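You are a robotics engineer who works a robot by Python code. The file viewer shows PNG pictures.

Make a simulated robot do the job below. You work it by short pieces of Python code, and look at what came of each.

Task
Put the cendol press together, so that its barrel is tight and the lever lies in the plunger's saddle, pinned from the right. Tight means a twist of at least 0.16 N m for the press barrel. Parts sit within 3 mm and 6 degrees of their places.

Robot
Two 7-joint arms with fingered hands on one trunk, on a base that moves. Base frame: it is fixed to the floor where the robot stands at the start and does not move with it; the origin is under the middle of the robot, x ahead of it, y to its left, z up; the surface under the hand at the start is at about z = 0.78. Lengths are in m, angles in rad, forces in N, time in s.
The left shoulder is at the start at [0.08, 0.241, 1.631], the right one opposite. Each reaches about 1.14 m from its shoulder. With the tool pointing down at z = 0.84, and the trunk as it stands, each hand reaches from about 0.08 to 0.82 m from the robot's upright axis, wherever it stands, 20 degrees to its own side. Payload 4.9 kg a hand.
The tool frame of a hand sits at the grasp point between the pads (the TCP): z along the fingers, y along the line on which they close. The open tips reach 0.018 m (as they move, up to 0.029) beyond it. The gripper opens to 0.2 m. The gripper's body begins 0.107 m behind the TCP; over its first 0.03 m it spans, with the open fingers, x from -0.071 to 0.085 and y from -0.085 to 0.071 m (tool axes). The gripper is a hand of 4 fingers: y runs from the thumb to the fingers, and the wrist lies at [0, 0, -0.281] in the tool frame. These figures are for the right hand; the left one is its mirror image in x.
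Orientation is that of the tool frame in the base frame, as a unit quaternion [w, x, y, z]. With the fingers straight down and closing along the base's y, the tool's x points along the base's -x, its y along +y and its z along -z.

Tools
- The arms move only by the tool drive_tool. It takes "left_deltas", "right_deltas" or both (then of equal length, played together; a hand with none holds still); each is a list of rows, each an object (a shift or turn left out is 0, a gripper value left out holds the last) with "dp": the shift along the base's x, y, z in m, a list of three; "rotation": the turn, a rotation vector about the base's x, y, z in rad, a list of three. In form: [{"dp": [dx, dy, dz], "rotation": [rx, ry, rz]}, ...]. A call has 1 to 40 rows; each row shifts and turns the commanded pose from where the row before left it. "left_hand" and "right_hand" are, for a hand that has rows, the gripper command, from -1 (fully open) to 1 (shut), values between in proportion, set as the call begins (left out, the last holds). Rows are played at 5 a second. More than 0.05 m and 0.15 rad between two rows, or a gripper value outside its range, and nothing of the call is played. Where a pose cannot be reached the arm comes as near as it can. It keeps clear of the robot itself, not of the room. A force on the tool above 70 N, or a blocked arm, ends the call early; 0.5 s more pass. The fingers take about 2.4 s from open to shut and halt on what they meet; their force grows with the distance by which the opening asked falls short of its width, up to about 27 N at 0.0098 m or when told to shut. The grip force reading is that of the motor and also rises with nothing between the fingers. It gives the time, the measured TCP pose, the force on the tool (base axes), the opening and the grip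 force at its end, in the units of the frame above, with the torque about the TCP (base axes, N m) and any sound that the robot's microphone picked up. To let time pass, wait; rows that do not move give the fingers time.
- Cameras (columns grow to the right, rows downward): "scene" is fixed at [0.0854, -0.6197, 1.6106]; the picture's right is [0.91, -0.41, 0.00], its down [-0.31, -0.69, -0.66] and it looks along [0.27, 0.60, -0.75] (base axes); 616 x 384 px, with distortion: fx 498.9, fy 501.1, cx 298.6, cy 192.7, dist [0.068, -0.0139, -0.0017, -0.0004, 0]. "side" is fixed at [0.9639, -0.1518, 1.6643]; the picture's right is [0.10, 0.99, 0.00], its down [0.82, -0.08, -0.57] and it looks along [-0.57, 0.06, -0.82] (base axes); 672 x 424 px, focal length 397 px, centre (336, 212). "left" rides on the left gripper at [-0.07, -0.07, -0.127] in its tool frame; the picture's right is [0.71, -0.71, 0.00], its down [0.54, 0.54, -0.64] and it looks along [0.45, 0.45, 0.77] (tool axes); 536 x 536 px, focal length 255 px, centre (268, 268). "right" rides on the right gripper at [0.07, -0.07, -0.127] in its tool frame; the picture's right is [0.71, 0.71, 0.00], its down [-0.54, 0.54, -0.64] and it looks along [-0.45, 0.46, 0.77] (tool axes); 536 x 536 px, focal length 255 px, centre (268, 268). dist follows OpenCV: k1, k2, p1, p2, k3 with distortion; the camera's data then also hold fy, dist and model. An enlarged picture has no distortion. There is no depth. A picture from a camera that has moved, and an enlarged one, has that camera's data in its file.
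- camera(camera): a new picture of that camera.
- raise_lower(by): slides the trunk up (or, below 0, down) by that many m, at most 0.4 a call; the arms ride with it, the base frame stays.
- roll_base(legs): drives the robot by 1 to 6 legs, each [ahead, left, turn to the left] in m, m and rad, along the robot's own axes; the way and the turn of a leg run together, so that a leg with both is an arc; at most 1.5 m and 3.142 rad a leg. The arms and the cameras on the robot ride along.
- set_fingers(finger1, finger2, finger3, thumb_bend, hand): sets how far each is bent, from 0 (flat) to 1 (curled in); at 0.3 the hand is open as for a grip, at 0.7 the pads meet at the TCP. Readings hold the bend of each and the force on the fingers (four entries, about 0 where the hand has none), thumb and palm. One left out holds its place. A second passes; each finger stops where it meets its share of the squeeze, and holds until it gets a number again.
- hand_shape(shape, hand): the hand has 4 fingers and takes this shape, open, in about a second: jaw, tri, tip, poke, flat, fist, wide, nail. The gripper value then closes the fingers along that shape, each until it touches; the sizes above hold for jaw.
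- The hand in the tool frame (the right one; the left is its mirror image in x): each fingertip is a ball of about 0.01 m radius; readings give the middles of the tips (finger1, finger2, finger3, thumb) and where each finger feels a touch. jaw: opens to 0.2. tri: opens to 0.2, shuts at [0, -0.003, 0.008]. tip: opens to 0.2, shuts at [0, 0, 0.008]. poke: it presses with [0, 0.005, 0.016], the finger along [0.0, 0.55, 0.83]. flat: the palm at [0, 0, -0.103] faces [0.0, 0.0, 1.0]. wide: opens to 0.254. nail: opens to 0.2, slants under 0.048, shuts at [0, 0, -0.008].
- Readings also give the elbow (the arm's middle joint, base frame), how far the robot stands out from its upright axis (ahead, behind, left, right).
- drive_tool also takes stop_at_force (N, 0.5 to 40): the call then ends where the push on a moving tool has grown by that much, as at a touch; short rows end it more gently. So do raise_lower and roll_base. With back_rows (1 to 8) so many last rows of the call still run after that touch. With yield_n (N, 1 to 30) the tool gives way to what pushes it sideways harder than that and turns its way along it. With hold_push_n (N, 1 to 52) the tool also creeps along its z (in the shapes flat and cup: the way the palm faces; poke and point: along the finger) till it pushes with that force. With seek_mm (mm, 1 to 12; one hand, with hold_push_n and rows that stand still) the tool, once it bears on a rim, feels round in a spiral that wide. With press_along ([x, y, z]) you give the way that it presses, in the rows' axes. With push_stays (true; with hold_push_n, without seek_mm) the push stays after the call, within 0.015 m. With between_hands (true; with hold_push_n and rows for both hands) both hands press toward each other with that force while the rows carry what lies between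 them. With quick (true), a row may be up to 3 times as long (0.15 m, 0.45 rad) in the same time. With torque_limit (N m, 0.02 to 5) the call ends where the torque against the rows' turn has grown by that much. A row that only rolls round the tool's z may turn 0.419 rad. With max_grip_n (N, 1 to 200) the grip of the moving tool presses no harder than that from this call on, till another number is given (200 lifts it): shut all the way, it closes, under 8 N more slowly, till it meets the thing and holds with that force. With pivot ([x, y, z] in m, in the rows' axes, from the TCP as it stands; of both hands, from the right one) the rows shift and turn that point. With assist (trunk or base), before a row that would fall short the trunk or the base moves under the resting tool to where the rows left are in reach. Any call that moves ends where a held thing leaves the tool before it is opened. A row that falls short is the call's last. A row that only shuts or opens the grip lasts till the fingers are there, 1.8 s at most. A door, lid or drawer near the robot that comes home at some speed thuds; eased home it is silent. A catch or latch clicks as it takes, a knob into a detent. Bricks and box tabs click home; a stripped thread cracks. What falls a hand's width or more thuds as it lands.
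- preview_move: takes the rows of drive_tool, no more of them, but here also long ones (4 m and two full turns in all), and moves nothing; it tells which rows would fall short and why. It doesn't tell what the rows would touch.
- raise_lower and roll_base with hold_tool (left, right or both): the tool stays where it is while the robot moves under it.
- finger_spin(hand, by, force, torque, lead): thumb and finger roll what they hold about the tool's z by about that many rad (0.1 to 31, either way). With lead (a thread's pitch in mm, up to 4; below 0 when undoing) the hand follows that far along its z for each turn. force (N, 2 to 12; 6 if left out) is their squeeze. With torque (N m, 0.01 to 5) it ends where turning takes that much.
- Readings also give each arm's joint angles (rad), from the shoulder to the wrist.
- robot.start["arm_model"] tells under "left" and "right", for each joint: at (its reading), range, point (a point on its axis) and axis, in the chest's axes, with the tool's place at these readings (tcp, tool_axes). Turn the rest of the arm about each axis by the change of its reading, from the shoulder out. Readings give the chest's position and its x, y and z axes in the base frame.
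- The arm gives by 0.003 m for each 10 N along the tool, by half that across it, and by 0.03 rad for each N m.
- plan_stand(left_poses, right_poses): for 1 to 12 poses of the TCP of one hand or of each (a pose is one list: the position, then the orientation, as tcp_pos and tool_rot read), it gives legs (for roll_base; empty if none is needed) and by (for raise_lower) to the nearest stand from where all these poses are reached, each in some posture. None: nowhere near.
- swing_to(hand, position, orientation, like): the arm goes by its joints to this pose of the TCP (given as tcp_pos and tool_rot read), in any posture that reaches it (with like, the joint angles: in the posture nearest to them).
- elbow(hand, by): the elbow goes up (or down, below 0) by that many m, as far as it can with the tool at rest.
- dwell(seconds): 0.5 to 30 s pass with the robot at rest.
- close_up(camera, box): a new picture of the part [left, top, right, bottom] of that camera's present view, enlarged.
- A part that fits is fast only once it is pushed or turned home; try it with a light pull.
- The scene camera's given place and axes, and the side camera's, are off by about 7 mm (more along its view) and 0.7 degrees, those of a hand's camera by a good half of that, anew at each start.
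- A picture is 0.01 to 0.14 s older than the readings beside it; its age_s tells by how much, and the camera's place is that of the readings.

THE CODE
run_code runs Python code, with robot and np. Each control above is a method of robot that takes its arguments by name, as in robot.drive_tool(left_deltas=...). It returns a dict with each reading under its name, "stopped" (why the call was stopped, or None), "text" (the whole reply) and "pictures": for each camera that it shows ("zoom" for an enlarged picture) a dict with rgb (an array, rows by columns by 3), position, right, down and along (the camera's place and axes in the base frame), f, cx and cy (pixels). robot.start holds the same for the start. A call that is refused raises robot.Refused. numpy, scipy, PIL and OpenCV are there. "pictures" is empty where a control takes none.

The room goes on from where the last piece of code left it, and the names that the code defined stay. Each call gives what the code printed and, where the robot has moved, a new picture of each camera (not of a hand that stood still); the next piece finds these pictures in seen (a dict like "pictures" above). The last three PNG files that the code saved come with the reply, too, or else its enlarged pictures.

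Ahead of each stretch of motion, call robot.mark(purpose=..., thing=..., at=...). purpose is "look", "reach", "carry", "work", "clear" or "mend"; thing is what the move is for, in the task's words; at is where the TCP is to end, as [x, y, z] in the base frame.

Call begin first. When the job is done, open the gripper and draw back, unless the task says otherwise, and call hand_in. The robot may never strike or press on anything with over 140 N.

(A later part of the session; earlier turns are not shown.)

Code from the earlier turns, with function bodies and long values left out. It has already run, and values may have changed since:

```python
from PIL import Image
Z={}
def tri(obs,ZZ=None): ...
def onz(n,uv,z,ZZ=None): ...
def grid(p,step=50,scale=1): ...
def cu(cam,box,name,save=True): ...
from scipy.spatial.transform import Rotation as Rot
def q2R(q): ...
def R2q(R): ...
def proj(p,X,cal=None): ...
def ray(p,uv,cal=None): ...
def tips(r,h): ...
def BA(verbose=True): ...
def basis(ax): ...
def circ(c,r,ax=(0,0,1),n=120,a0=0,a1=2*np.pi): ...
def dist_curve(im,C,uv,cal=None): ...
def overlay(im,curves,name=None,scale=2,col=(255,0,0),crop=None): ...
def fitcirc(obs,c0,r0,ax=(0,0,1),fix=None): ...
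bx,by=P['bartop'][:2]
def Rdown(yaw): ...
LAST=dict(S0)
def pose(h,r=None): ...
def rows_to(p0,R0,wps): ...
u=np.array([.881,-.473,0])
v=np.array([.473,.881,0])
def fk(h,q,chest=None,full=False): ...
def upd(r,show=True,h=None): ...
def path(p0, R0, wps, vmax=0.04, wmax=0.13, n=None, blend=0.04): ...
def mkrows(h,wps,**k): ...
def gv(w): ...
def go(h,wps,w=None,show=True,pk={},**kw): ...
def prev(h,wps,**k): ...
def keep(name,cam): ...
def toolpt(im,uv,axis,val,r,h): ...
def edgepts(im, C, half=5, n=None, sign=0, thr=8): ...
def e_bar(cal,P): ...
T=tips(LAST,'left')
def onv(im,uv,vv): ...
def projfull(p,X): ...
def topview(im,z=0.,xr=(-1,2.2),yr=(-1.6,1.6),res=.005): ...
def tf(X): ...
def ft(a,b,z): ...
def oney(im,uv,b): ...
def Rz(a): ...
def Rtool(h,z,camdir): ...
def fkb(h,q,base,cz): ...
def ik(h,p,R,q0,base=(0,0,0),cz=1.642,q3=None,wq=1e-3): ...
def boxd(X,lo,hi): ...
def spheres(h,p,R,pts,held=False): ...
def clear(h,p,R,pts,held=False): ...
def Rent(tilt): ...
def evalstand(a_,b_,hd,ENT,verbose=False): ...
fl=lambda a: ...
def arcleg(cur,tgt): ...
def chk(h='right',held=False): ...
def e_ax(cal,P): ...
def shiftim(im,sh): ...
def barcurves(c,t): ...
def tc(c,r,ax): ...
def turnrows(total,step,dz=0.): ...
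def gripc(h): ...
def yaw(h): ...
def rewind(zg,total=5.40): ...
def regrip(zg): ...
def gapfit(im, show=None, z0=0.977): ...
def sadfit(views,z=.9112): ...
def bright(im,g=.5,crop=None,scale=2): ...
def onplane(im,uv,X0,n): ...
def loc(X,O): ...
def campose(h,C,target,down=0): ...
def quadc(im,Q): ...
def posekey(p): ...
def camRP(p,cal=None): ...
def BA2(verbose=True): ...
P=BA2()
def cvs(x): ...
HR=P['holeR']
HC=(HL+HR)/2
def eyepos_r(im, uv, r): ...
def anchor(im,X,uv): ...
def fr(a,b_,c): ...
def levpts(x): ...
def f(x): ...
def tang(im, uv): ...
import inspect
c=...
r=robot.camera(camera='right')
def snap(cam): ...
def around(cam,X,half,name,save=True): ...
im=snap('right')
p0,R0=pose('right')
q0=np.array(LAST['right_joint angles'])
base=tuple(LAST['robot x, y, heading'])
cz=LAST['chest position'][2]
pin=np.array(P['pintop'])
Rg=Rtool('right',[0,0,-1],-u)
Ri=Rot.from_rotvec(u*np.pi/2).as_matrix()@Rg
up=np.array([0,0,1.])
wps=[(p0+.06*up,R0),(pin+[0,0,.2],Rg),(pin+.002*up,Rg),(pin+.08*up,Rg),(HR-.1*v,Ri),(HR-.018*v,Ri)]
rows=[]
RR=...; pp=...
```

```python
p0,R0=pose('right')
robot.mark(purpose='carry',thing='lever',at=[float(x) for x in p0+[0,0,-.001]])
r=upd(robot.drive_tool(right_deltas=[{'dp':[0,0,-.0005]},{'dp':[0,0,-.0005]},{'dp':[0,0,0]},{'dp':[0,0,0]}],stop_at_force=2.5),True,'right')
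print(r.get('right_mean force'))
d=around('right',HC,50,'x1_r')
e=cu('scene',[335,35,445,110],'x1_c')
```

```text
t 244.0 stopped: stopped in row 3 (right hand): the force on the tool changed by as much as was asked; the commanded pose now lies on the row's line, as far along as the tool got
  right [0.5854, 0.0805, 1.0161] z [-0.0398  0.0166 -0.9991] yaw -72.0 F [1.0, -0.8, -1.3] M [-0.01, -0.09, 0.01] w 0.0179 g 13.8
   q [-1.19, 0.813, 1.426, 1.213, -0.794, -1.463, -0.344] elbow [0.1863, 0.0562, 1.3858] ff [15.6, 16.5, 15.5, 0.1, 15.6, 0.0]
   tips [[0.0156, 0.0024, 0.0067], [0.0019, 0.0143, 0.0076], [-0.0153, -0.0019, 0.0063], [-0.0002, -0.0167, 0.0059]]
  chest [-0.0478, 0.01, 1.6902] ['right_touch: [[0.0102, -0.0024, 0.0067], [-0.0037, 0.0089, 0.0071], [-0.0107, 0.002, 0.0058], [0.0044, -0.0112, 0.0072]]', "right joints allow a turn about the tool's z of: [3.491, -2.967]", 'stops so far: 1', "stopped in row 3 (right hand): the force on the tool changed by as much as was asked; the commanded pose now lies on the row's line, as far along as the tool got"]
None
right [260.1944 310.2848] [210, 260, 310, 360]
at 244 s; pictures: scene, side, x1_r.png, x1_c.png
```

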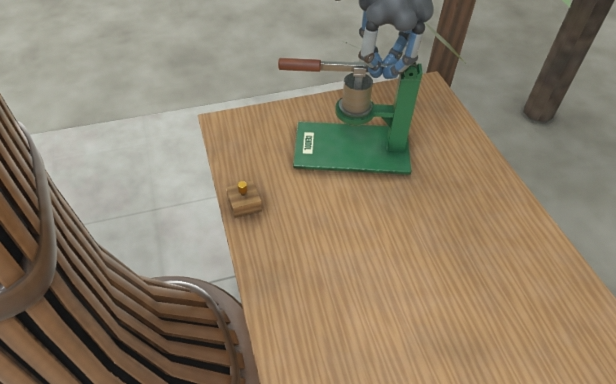

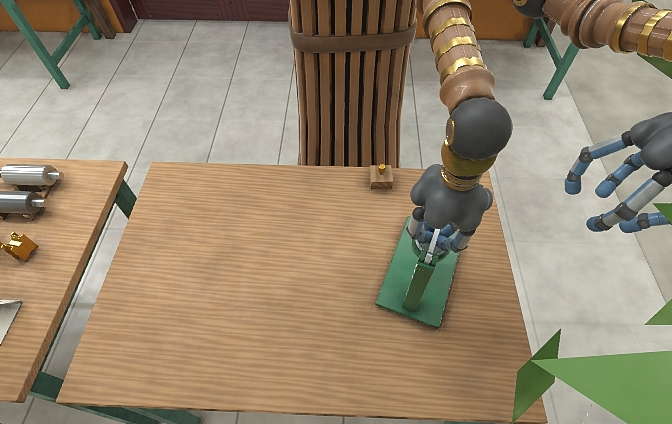

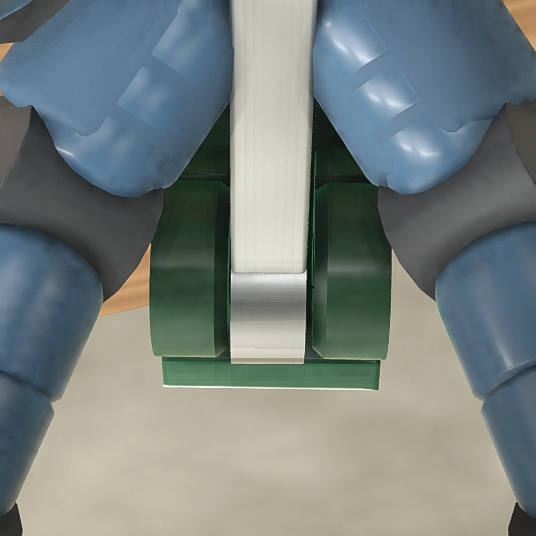

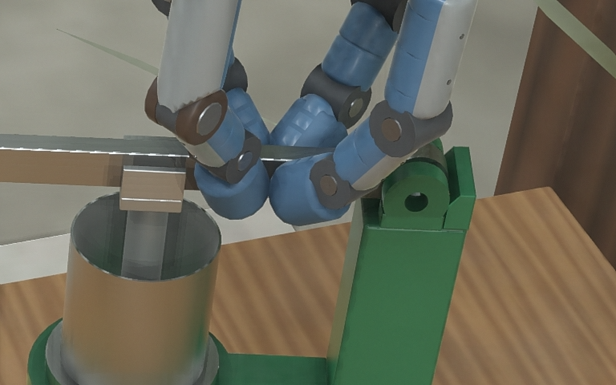

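```python
p0,R0=pose('right')
robot.mark(purpose='clear',thing='lever',at=[float(x) for x in p0+[0,0,.05]])
r=upd(robot.drive_tool(right_deltas=[{'dp':[0,0,0]}]*3,right_hand=gv(.034)),True,'right')
d=around('right',HC,50,'x2_r')
e=cu('scene',[335,35,445,110],'x2_c')
```

```text
t 246.2 stopped: None
  right [0.5845, 0.0785, 1.0164] z [-0.0426  0.0162 -0.999 ] yaw -72.0 F [0.3, 0.2, -0.4] M [0.02, 0.0, -0.01] w 0.0337 g 0.0
   q [-1.187, 0.813, 1.426, 1.211, -0.794, -1.464, -0.346] elbow [0.1867, 0.0557, 1.3887] ff [0.0, 0.0, 0.0, 0.0, 0.1, 0.1]
   tips [[0.0256, 0.0001, 0.0079], [0.0005, 0.0258, 0.0079], [-0.0273, -0.0009, 0.0083], [-0.0002, -0.0282, 0.008]]
  chest [-0.0481, 0.0099, 1.6902] ['left_mean force: [-0.03, -0.02, -0.08]', 'right_mean force: [0.01, -0.23, -0.36]', "right joints allow a turn about the tool's z of: [3.491, -2.967]", 'stops so far: 1']
right [261.471  308.9989] [211, 258, 311, 358]
at 246 s; pictures: scene, right, side, x2_r.png, x2_c.png
```

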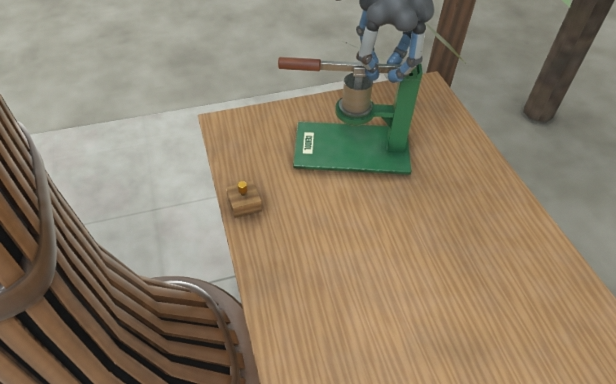

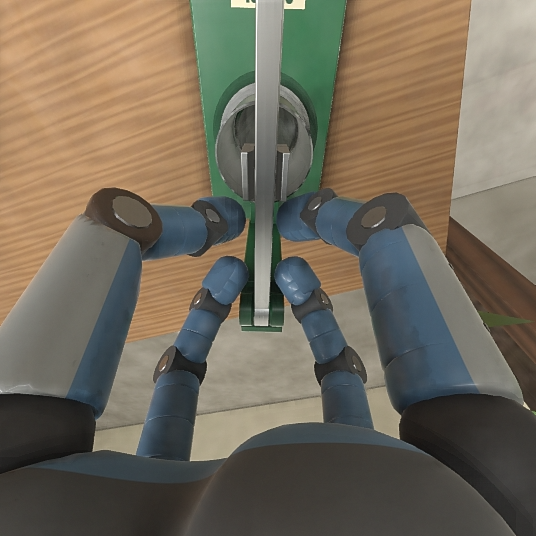

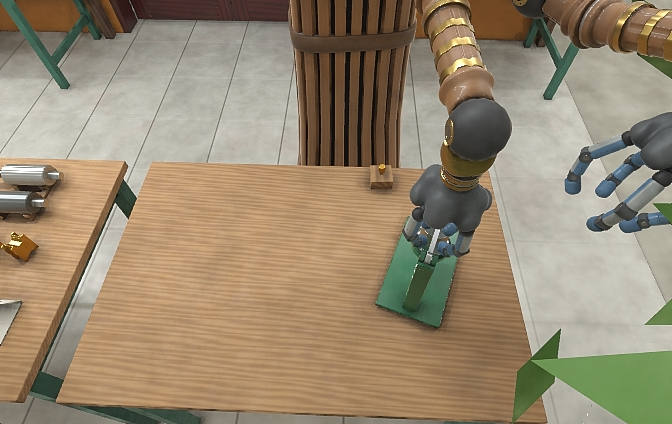

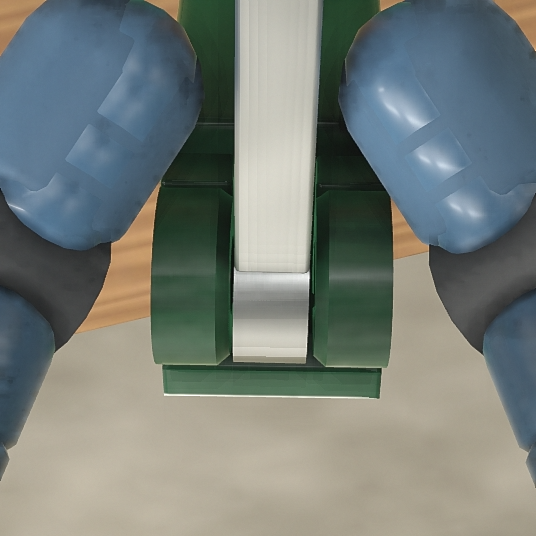

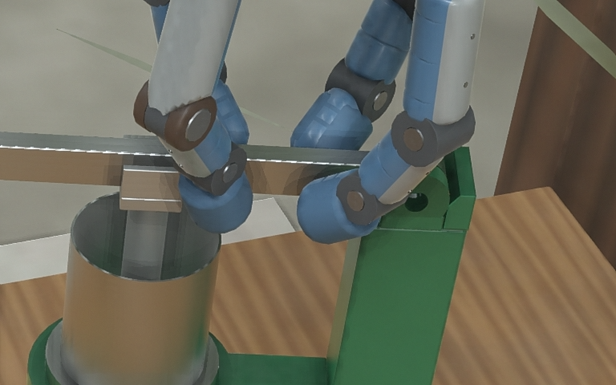

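```python
a=around('side',HC,18,'x2_s')
b=around('right',HC+[0,0,.008],24,'x2_r2')
im=Z['x2_r']
for uv in [(270,361),(190,364),(350,367)]: print(tang(im,uv))
im=Z['x0_r']
for uv in [(270,362),(190,358),(350,361)]: print(tang(im,uv))
c=around('left',HC,22,'x2_l')
```

```text
side [428.292  258.0887] [399, 240, 456, 276]
right [261.2209 317.0982] [237, 293, 285, 341]
(12.05, array([0.6361, 0.7716]))
(12.63, array([0.6338, 0.7735]))
(12.69, array([0.6335, 0.7737]))
(12.36, array([0.6291, 0.7774]))
(11.99, array([0.6306, 0.7761]))
(12.06, array([0.6303, 0.7764]))
left [267.8413 292.502 ] [245, 270, 289, 314]
at 246 s; pictures: x2_s.png, x2_r2.png, x2_l.png
```

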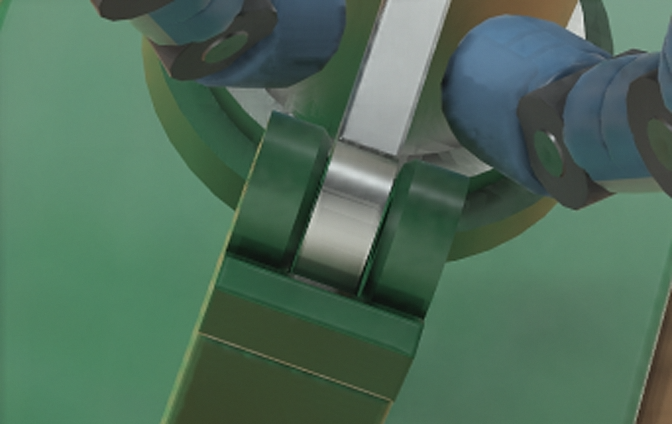

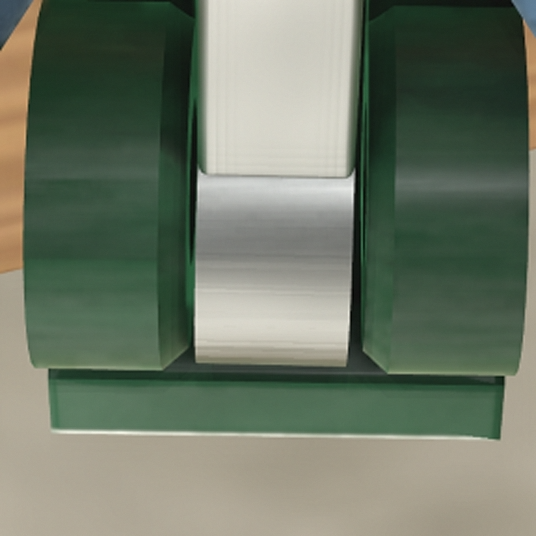

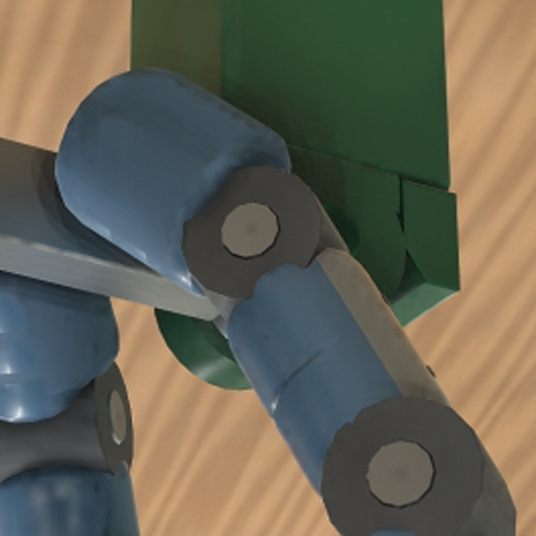

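```python
p0,R0=pose('right'); up=np.array([0,0,1.])
Rg=Rtool('right',[0,0,-1],-u)
robot.mark(purpose='clear',thing='lever',at=[float(x) for x in p0+.05*up])
wps=[(p0+.06*up,R0),(np.array([.42,.045,1.075]),Rg),(pin+.09*up,Rg),(pin+.045*up,Rg)]
rows=mkrows('right',wps); print(len(rows))
pp=p0.copy()
for x in rows: pp=pp+np.array(x['dp']); print(np.round(pp,4))
print(robot.preview_move(right_deltas=rows)['text'])
```

```text
15
[0.5845 0.0785 1.0258]
[0.5823 0.078  1.0515]
[0.565  0.0745 1.0712]
[0.5333 0.0681 1.076 ]
[0.4966 0.0606 1.0757]
[0.4599 0.0531 1.0753]
[0.4255 0.0476 1.0687]
[0.3946 0.0452 1.052 ]
[0.3665 0.0452 1.0276]
[0.3385 0.0454 1.0028]
[0.3105 0.0455 0.978 ]
[0.2833 0.0456 0.9527]
[0.2654 0.0457 0.9234]
[0.2601 0.0457 0.8977]
[0.2601 0.0457 0.8883]
every row is in reach
right fingertips at the last pose, as now bent (base frame): [[0.254, 0.072, 0.88], [0.286, 0.054, 0.88], [0.269, 0.021, 0.88], [0.235, 0.039, 0.88]]
at 246 s; pictures: scene, side
```

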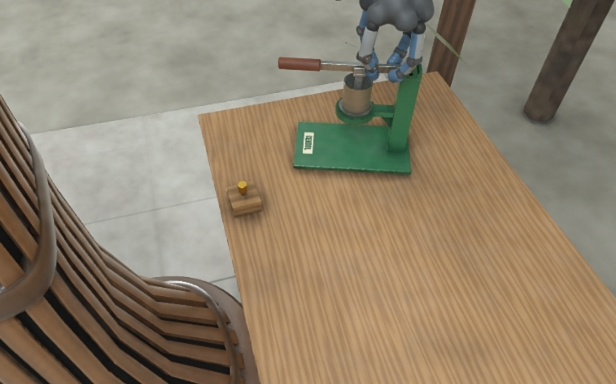

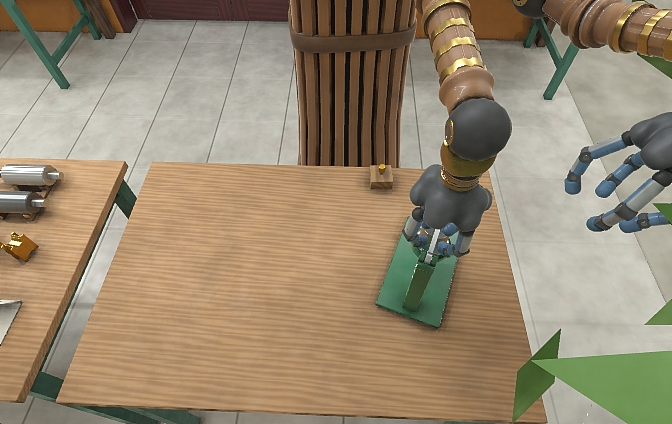

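```python
p0,R0=pose('right')
robot.mark(purpose='clear',thing='lever',at=[float(x) for x in p0+.045*up])
go('right',[(p0+.045*up,R0)],pk=dict(n=4),show=False)
tgt=pin+.04*up
robot.mark(purpose='reach',thing='pin',at=[float(x) for x in tgt])
go('right',[(np.array([.54,.066,1.08]),R0),(np.array([.42,.045,1.07]),Rg),(pin+.09*up,Rg),(tgt,Rg)],w=.045)
a=around('right',pin-[0,0,.012],45,'p1_r'); b=around('scene',HC-.04*u,32,'p1_c'); c=around('left',HC,22,'p1_l')
```

```text
t 252.9 stopped: None
  right [0.2586, 0.0458, 0.8838] z [ 0.0008  0.0044 -1.    ] yaw -73.4 F [0.2, 0.6, -0.3] M [-0.02, 0.02, -0.01] w 0.0454 g 0.1
   q [-1.211, -0.201, 0.258, 1.676, 0.052, -1.473, 0.656] elbow [0.0137, -0.2833, 1.2436] ff [0.1, 0.0, 0.0, 0.0, 0.0, 0.0]
   tips [[0.0326, 0.0006, 0.0078], [-0.0001, 0.0324, 0.0075], [-0.0317, 0.0007, 0.0087], [-0.0002, -0.0316, 0.0077]]
  chest [-0.0498, 0.0087, 1.6897] ["right joints allow a turn about the tool's z of: [2.443, -3.84]", 'stops so far: 1']
right [263.0241 216.3513] [218, 171, 308, 261]
scene [389.4318  69.9099] [338, 37, 440, 101]
left [267.8809 292.527 ] [245, 270, 289, 314]
at 253 s; pictures: scene, right, side, p1_r.png, p1_c.png, p1_l.png
```

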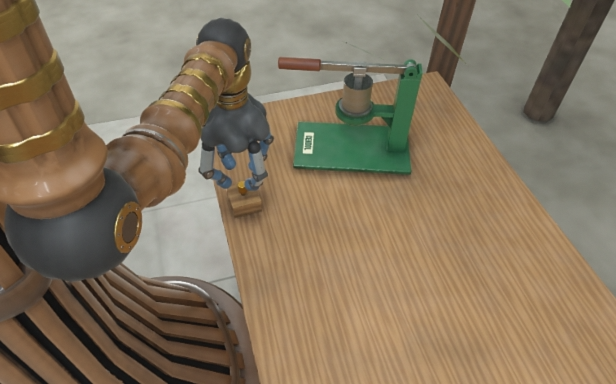

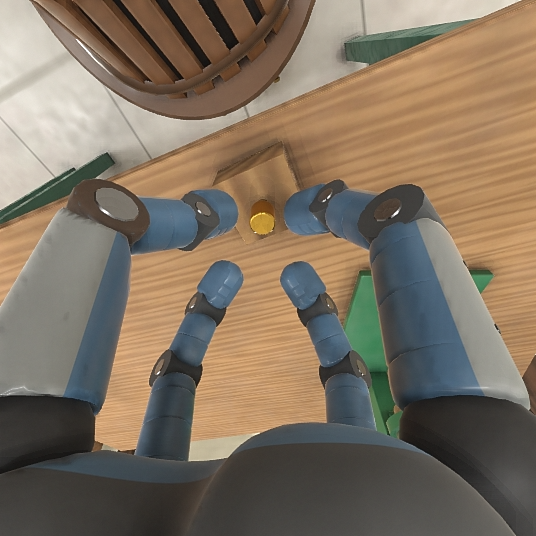

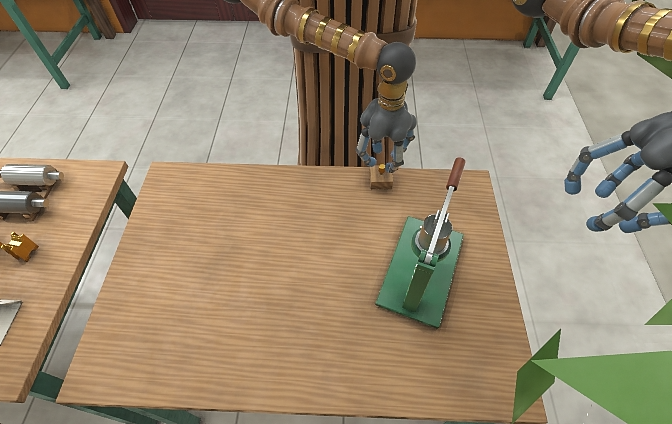

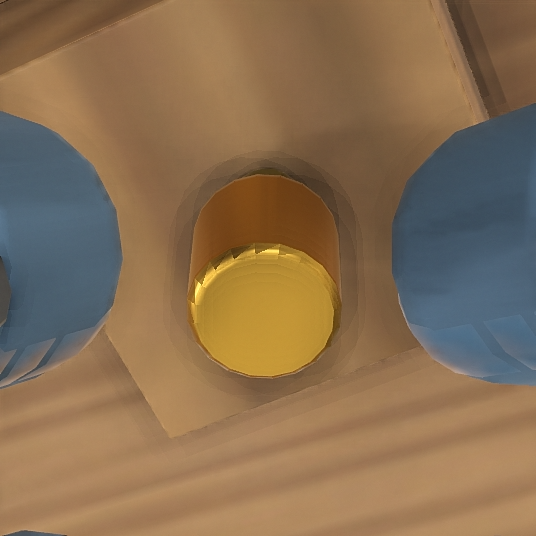

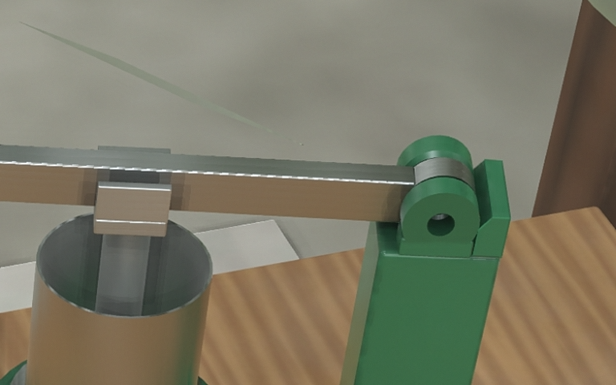

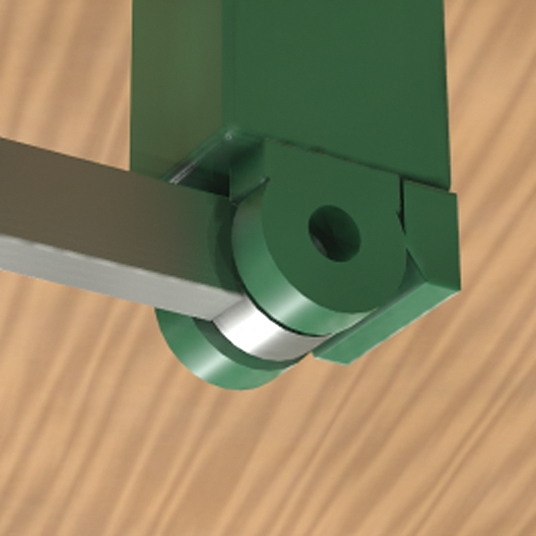

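```python
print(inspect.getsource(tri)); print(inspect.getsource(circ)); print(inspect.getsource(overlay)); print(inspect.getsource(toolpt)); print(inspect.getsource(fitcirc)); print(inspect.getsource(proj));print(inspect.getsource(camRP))
print(tri([(Z['p1_r'],(266,317)),(Z['pin_s'],(343,196))]))
print(tri([(Z['p1_r'],(266,317)),(Z['pin_c'],(308,171))]))
print(tri([(Z['pin_s'],(343,196)),(Z['pin_c'],(308,171))]))
for z in (.841,.8433,.845): print(onz(Z['p1_r'],(266,317),z))
a=around('side',pin+[0,0,.01],25,'p1_s'); b=around('scene',pin+[0,0,.01],32,'p1_c2')
print(tips(LAST,'right'))
```

```text
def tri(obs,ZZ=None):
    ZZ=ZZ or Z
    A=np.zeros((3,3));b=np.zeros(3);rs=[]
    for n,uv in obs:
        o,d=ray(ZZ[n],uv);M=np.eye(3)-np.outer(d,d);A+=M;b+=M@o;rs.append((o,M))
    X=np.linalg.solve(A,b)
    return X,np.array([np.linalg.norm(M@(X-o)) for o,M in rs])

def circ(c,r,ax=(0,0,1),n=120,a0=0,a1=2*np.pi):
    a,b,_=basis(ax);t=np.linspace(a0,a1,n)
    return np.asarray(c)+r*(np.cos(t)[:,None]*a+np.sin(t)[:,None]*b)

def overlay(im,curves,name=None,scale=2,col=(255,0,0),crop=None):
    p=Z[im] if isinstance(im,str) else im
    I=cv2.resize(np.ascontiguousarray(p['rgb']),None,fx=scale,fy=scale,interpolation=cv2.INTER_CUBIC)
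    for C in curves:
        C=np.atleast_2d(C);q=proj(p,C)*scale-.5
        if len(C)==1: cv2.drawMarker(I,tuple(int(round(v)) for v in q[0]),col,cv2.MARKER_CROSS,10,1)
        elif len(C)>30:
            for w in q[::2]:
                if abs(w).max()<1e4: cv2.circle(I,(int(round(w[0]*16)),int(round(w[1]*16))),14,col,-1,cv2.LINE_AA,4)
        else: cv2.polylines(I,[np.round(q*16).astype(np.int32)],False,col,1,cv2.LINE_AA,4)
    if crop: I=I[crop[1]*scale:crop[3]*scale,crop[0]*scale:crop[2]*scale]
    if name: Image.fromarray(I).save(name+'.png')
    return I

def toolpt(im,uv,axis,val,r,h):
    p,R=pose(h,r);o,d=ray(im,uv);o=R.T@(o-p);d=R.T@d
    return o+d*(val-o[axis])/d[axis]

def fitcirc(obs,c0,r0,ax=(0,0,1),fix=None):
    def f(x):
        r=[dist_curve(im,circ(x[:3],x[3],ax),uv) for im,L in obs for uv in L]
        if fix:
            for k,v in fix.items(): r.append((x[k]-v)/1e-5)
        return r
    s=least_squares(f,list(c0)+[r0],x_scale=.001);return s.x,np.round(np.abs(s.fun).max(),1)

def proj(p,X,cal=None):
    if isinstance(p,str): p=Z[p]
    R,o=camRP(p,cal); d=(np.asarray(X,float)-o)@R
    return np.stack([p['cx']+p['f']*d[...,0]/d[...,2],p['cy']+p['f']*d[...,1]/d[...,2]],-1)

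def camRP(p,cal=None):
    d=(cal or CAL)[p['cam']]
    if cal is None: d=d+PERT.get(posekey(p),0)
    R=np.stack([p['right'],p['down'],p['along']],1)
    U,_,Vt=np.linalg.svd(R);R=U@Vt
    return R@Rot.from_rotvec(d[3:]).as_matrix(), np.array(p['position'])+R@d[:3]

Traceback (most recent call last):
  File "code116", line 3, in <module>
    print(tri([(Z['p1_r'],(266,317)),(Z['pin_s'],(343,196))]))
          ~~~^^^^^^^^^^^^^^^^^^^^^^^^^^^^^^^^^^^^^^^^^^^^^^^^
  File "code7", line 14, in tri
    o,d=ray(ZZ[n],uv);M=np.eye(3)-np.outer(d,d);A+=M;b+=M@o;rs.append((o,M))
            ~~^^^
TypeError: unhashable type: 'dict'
at 253 s; pictures: none, as the robot has not moved
```

```python
print(tri([('p1_r',(266,317)),('pin_s',(343,196))]))
print(tri([('p1_r',(266,317)),('pin_c',(308,171))]))
print(tri([('pin_s',(343,196)),('pin_c',(308,171))]))
for z in (.841,.8433,.845): print(onz(Z['p1_r'],(266,317),z))
a=around('side',pin+[0,0,.01],25,'p1_s'); b=around('scene',pin+[0,0,.01],32,'p1_c2')
T=np.array(tips(LAST,'right')); print(T)
overlay('p1_s',[circ(t,.01,ray(Z['p1_s'],(336,212))[1]) for t in T]+[circ(pin,.009)],'p1_s')
overlay('p1_c2',[circ(t,.01,ray(Z['p1_c2'],(308,192))[1]) for t in T]+[circ(pin,.009)],'p1_c2')
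```

```text
(array([0.2601, 0.0455, 0.843 ]), array([0., 0.]))
(array([0.2598, 0.0457, 0.8435]), array([0., 0.]))
(array([0.26  , 0.0457, 0.8431]), array([0.0002, 0.0002]))
Traceback (most recent call last):
  File "code117", line 5, in <module>
    for z in (.841,.8433,.845): print(onz(Z['p1_r'],(266,317),z))
                                      ~~~^^^^^^^^^^^^^^^^^^^^^^^
  File "code7", line 19, in onz
    o,d=ray(ZZ[n],uv);return o+d*(z-o[2])/d[2]
            ~~^^^
TypeError: unhashable type: 'dict'
at 253 s; pictures: none, as the robot has not moved
```

```python
pin=np.array([.2600,.0456,.8432])
a=around('side',pin+[0,0,.01],25,'p1_s',False); b=around('scene',pin+[0,0,.01],32,'p1_c2',False)
T=np.array(tips(LAST,'right')); print(T)
rh=.0097
hd=[circ(pin,rh-.001),circ(pin-[0,0,.001],rh),circ(pin-[0,0,.018],rh)]
overlay('p1_r',hd,'p1_r')
overlay('p1_s',[circ(t,.01,ray(Z['p1_s'],(336,212))[1]) for t in T]+hd,'p1_s')
overlay('p1_c2',[circ(t,.01,ray(Z['p1_c2'],(308,192))[1]) for t in T]+hd,'p1_c2')
```

```text
side [382.5295 163.8332] [342, 138, 421, 188]
scene [241.875 181.305] [190, 149, 292, 213]
[[0.2499 0.0772 0.8761]
 [0.2897 0.055  0.8764]
 [0.2683 0.0157 0.875 ]
 [0.2284 0.0366 0.876 ]]
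at 253 s; pictures: p1_r.png, p1_s.png, p1_c2.png
```

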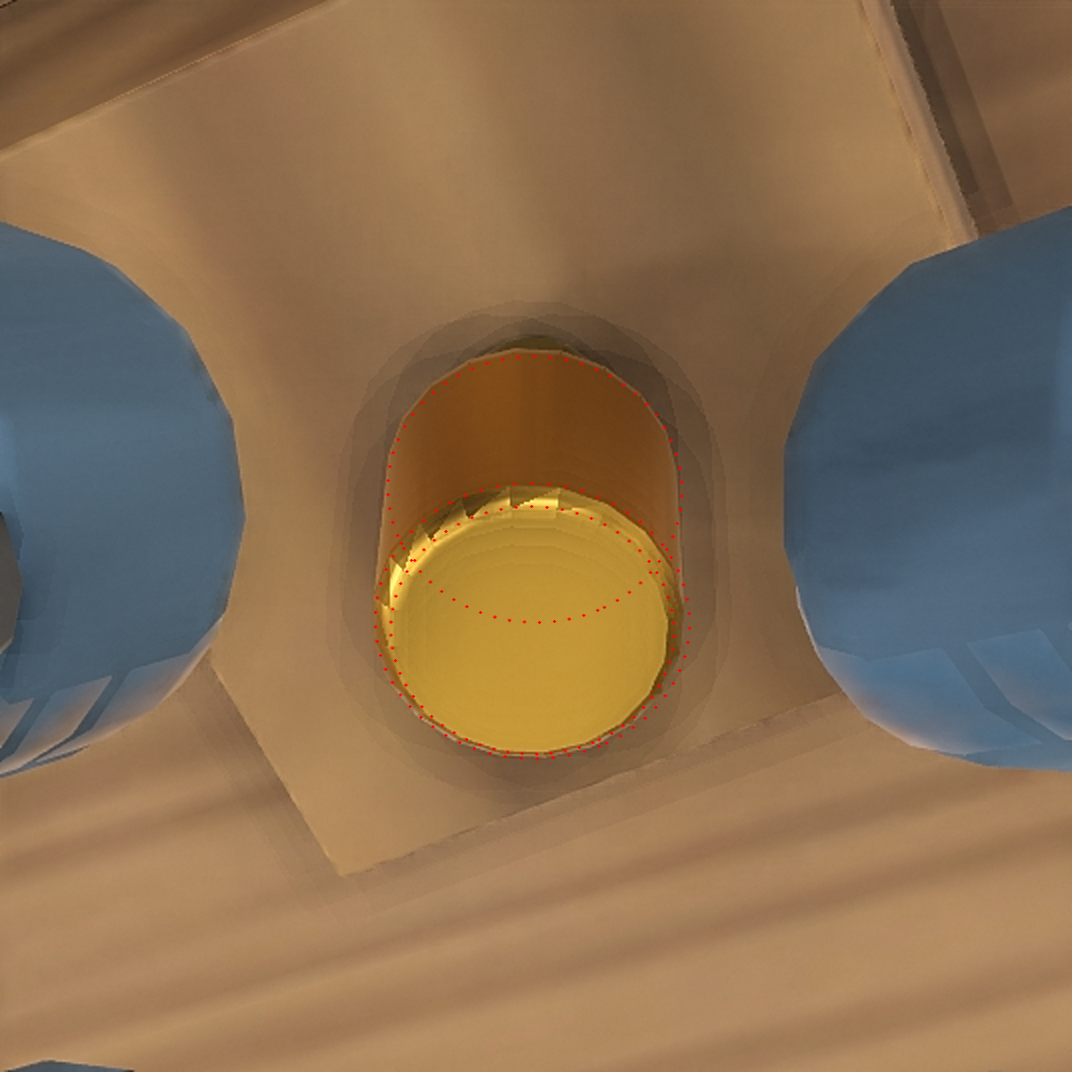

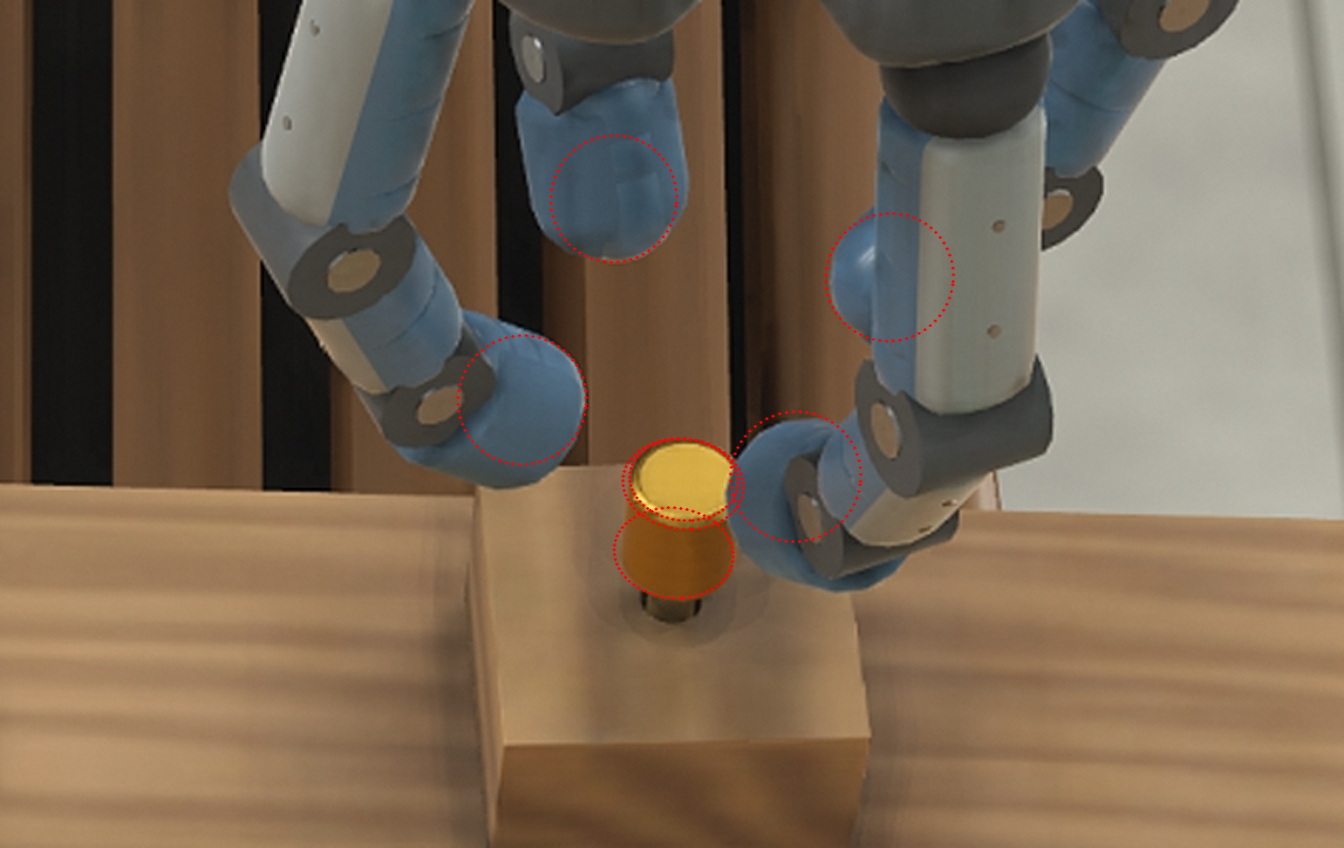

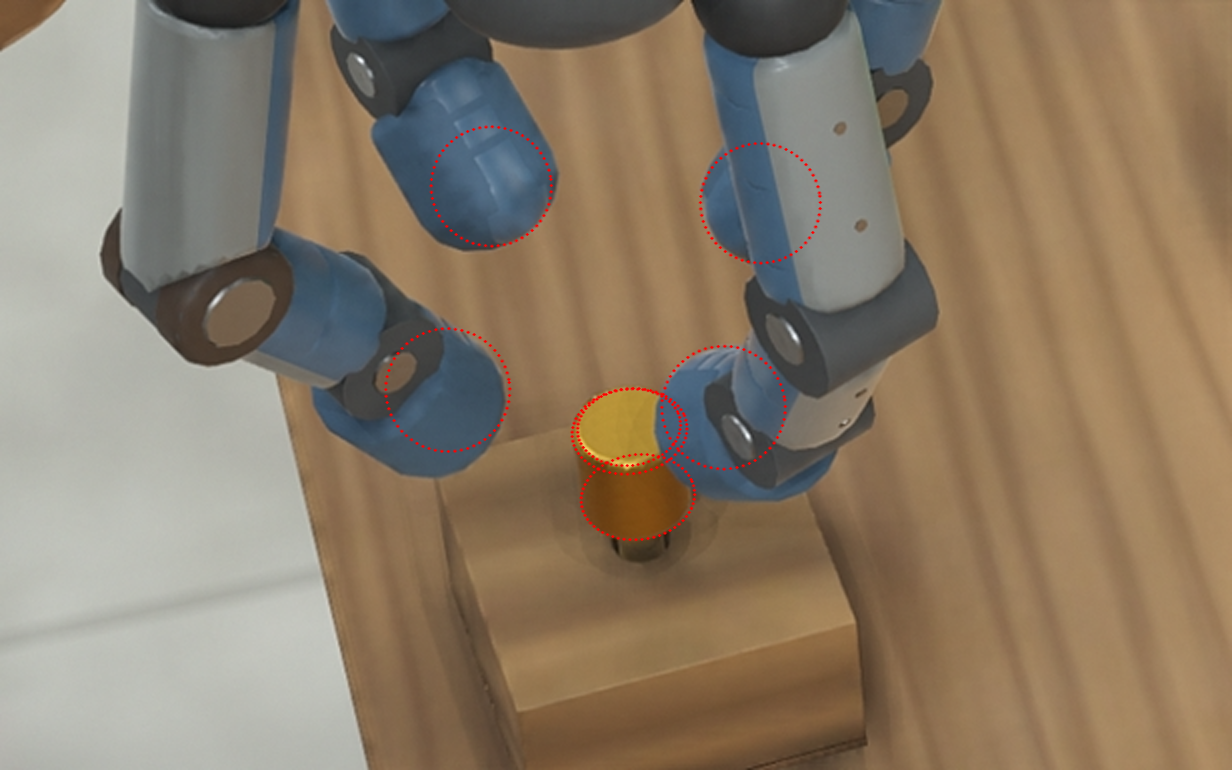

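```python
tgt=np.array([.2600,.0456,.8435])
robot.mark(purpose='reach',thing='pin',at=[float(x) for x in tgt])
go('right',[(tgt,Rg)],w=.034,pk=dict(n=5))
a=around('right',pin-[0,0,.008],45,'p2_r')
p,R=pose('right'); print(R.T@(pin-p))
overlay('p2_r',hd,'p2_r')
```

```text
t 254.3 stopped: None
  right [0.2604, 0.0455, 0.8432] z [ 0.0008 -0.0056 -1.    ] yaw -73.2 F [0.4, 0.0, -0.7] M [-0.01, 0.01, 0.01] w 0.035 g 0.1
   q [-1.201, -0.173, 0.255, 1.55, 0.04, -1.382, 0.641] elbow [0.0221, -0.2736, 1.2414] ff [0.0, 0.1, 0.1, 0.0, 0.1, 0.1]
   tips [[0.0271, 0.0, 0.0076], [-0.0001, 0.0266, 0.0077], [-0.0272, -0.0001, 0.0078], [-0.0009, -0.0255, 0.008]]
  chest [-0.0497, 0.0088, 1.6897] ["right joints allow a turn about the tool's z of: [2.443, -3.665]", 'stops so far: 1']
right [261.2248 248.9156] [216, 203, 306, 293]
[ 0.0002 -0.0004 -0.    ]
at 255 s; pictures: scene, right, side, p2_r.png
```

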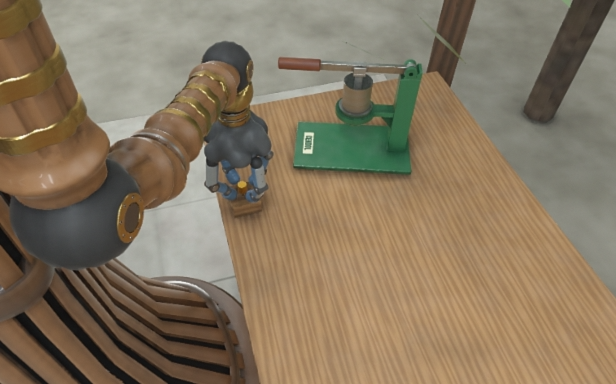

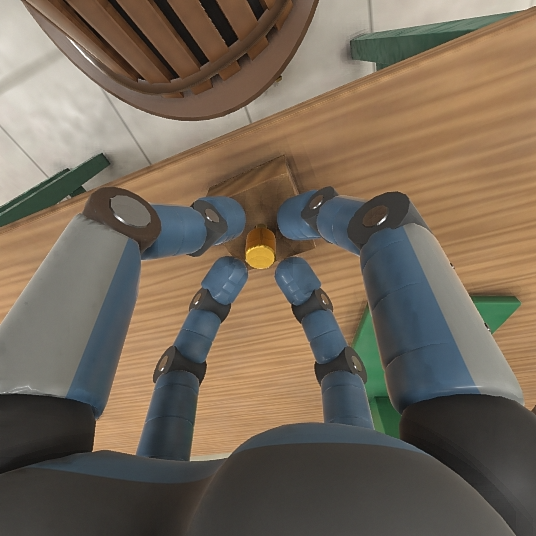

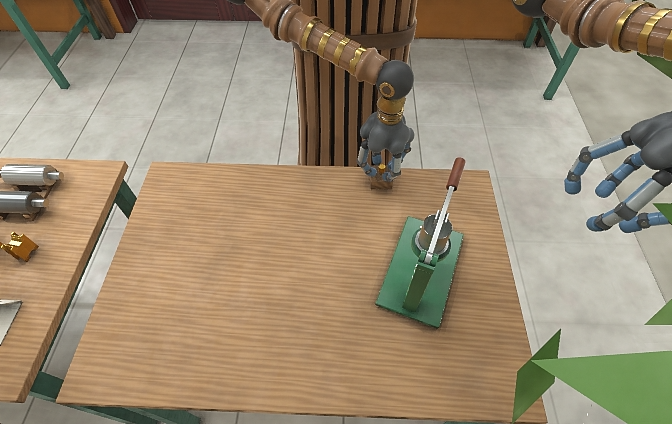

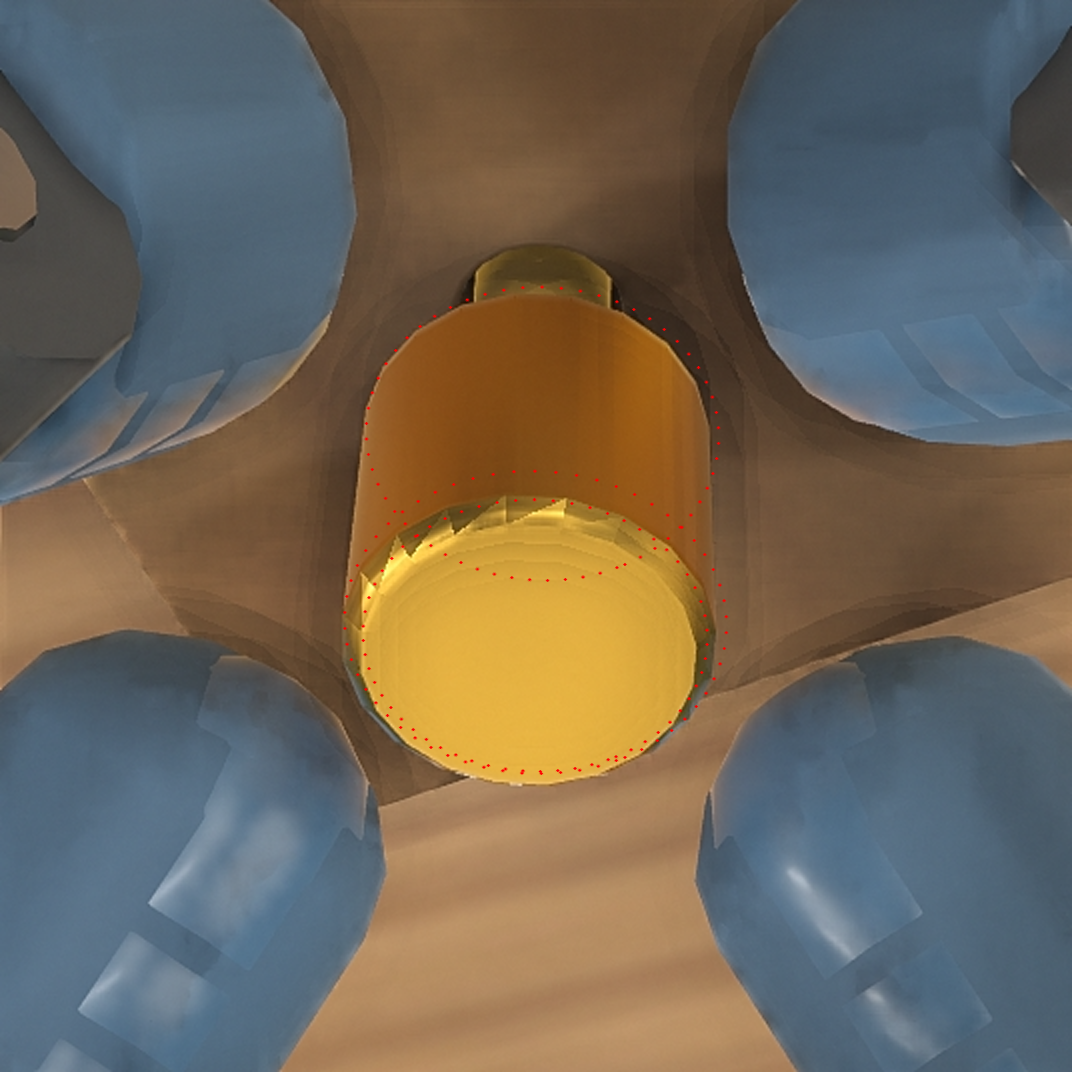

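```python
robot.mark(purpose='reach',thing='pin',at=[float(x) for x in tgt])
r=upd(robot.drive_tool(right_deltas=[{'dp':[0,0,0]}],right_hand=1,max_grip_n=10),True,'right')
a=around('right',pin-[0,0,.008],45,'p3_r')
b=around('side',pin,25,'p3_s'); c=around('scene',pin,32,'p3_c')
```

```text
t 255.8 stopped: None
  right [0.2602, 0.0455, 0.8432] z [ 0.0008 -0.0056 -1.    ] yaw -73.2 F [0.6, -1.0, -0.3] M [0.01, 0.01, 0.03] w 0.0145 g 10.0
   q [-1.201, -0.173, 0.255, 1.552, 0.04, -1.382, 0.641] elbow [0.0221, -0.2736, 1.2414] ff [6.5, 4.9, 6.6, 0.1, 4.7, 0.0]
   tips [[0.0173, -0.0005, 0.0089], [0.0004, 0.0159, 0.0085], [-0.0158, 0.0006, 0.0078], [-0.0009, -0.0161, 0.0079]]
  chest [-0.0498, 0.0088, 1.6897] ['left_mean force: [-0.09, 0.14, 0.17]', 'right_mean force: [-0.09, -0.26, 0.4]', 'right_touch: [[0.0103, 0.0, 0.0094], [0.0001, 0.0093, 0.0082], [-0.009, 0.0001, 0.0086], [-0.0021, -0.01, 0.0086]]', "right joints allow a turn about the tool's z of: [2.443, -3.665]", 'stops so far: 1']
right [261.4576 249.0564] [216, 204, 306, 294]
side [382.192  166.2799] [342, 141, 421, 191]
scene [242.2907 184.5733] [190, 152, 292, 216]
at 256 s; pictures: scene, right, side, p3_r.png, p3_s.png, p3_c.png
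```

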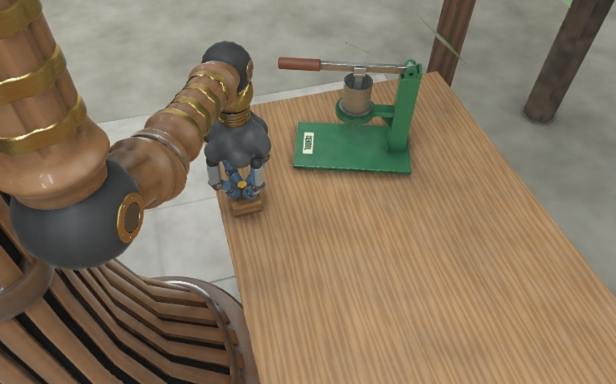

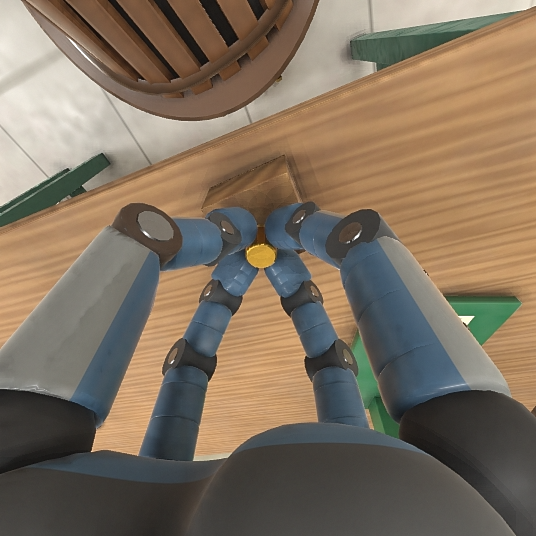

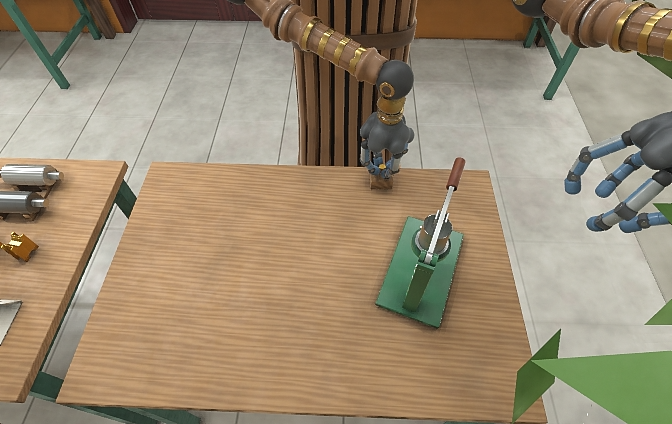

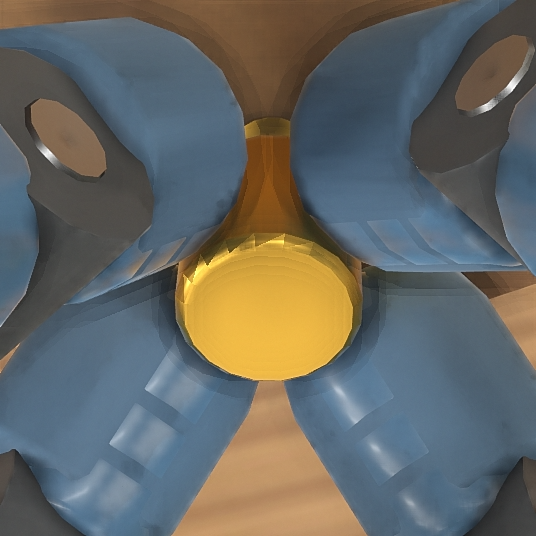

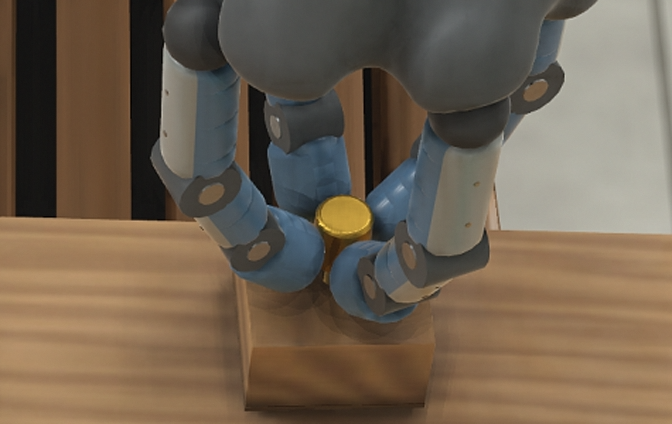

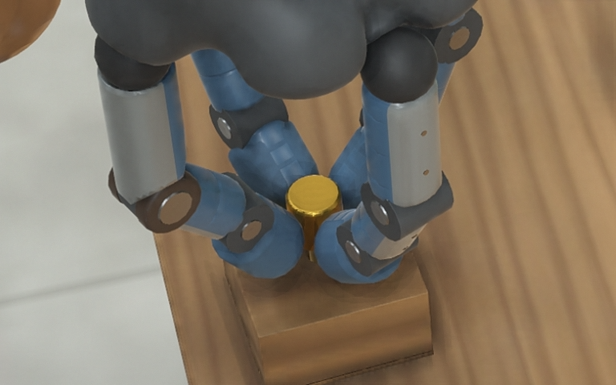

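```python
p0,R0=pose('right')
robot.mark(purpose='carry',thing='pin',at=[float(x) for x in p0+.055*up])
rows=[{'dp':[0,0,d]} for d in (.003,.005,.007,.008,.008,.008,.008,.008)]
r=upd(robot.drive_tool(right_deltas=rows,stop_at_force=4),True,'right')
p,R=pose('right'); X=p+R@np.array([0,0,.04])
a=around('right',X,45,'p4_r')
b=around('side',X,25,'p4_s'); c=around('scene',X,32,'p4_c')
```

```text
t 258.6 stopped: None
  right [0.2608, 0.0469, 0.8994] z [ 0.002 -0.004 -1.   ] yaw -73.2 F [0.6, -1.3, 0.4] M [-0.02, 0.01, -0.01] w 0.0146 g 10.0
   q [-1.237, -0.202, 0.281, 1.71, 0.051, -1.515, 0.658] elbow [0.018, -0.2875, 1.2432] ff [10.3, 8.0, 10.2, 0.0, 7.8, 0.0]
   tips [[0.0173, -0.0005, 0.0089], [0.0004, 0.0159, 0.0085], [-0.0158, 0.0006, 0.0078], [-0.0009, -0.0161, 0.0079]]
  chest [-0.0497, 0.0087, 1.6897] ['right_touch: [[0.01, -0.0003, 0.0089], [-0.0002, 0.0087, 0.0079], [-0.0088, 0.0003, 0.0078], [-0.0005, -0.0099, 0.0078]]', "right joints allow a turn about the tool's z of: [2.443, -3.84]", 'stops so far: 1']
right [262.269  222.2267] [217, 177, 307, 267]
side [383.2141 162.5071] [343, 137, 422, 187]
scene [241.8329 178.7413] [190, 146, 292, 210]
at 259 s; pictures: scene, right, side, p4_r.png, p4_s.png, p4_c.png
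```

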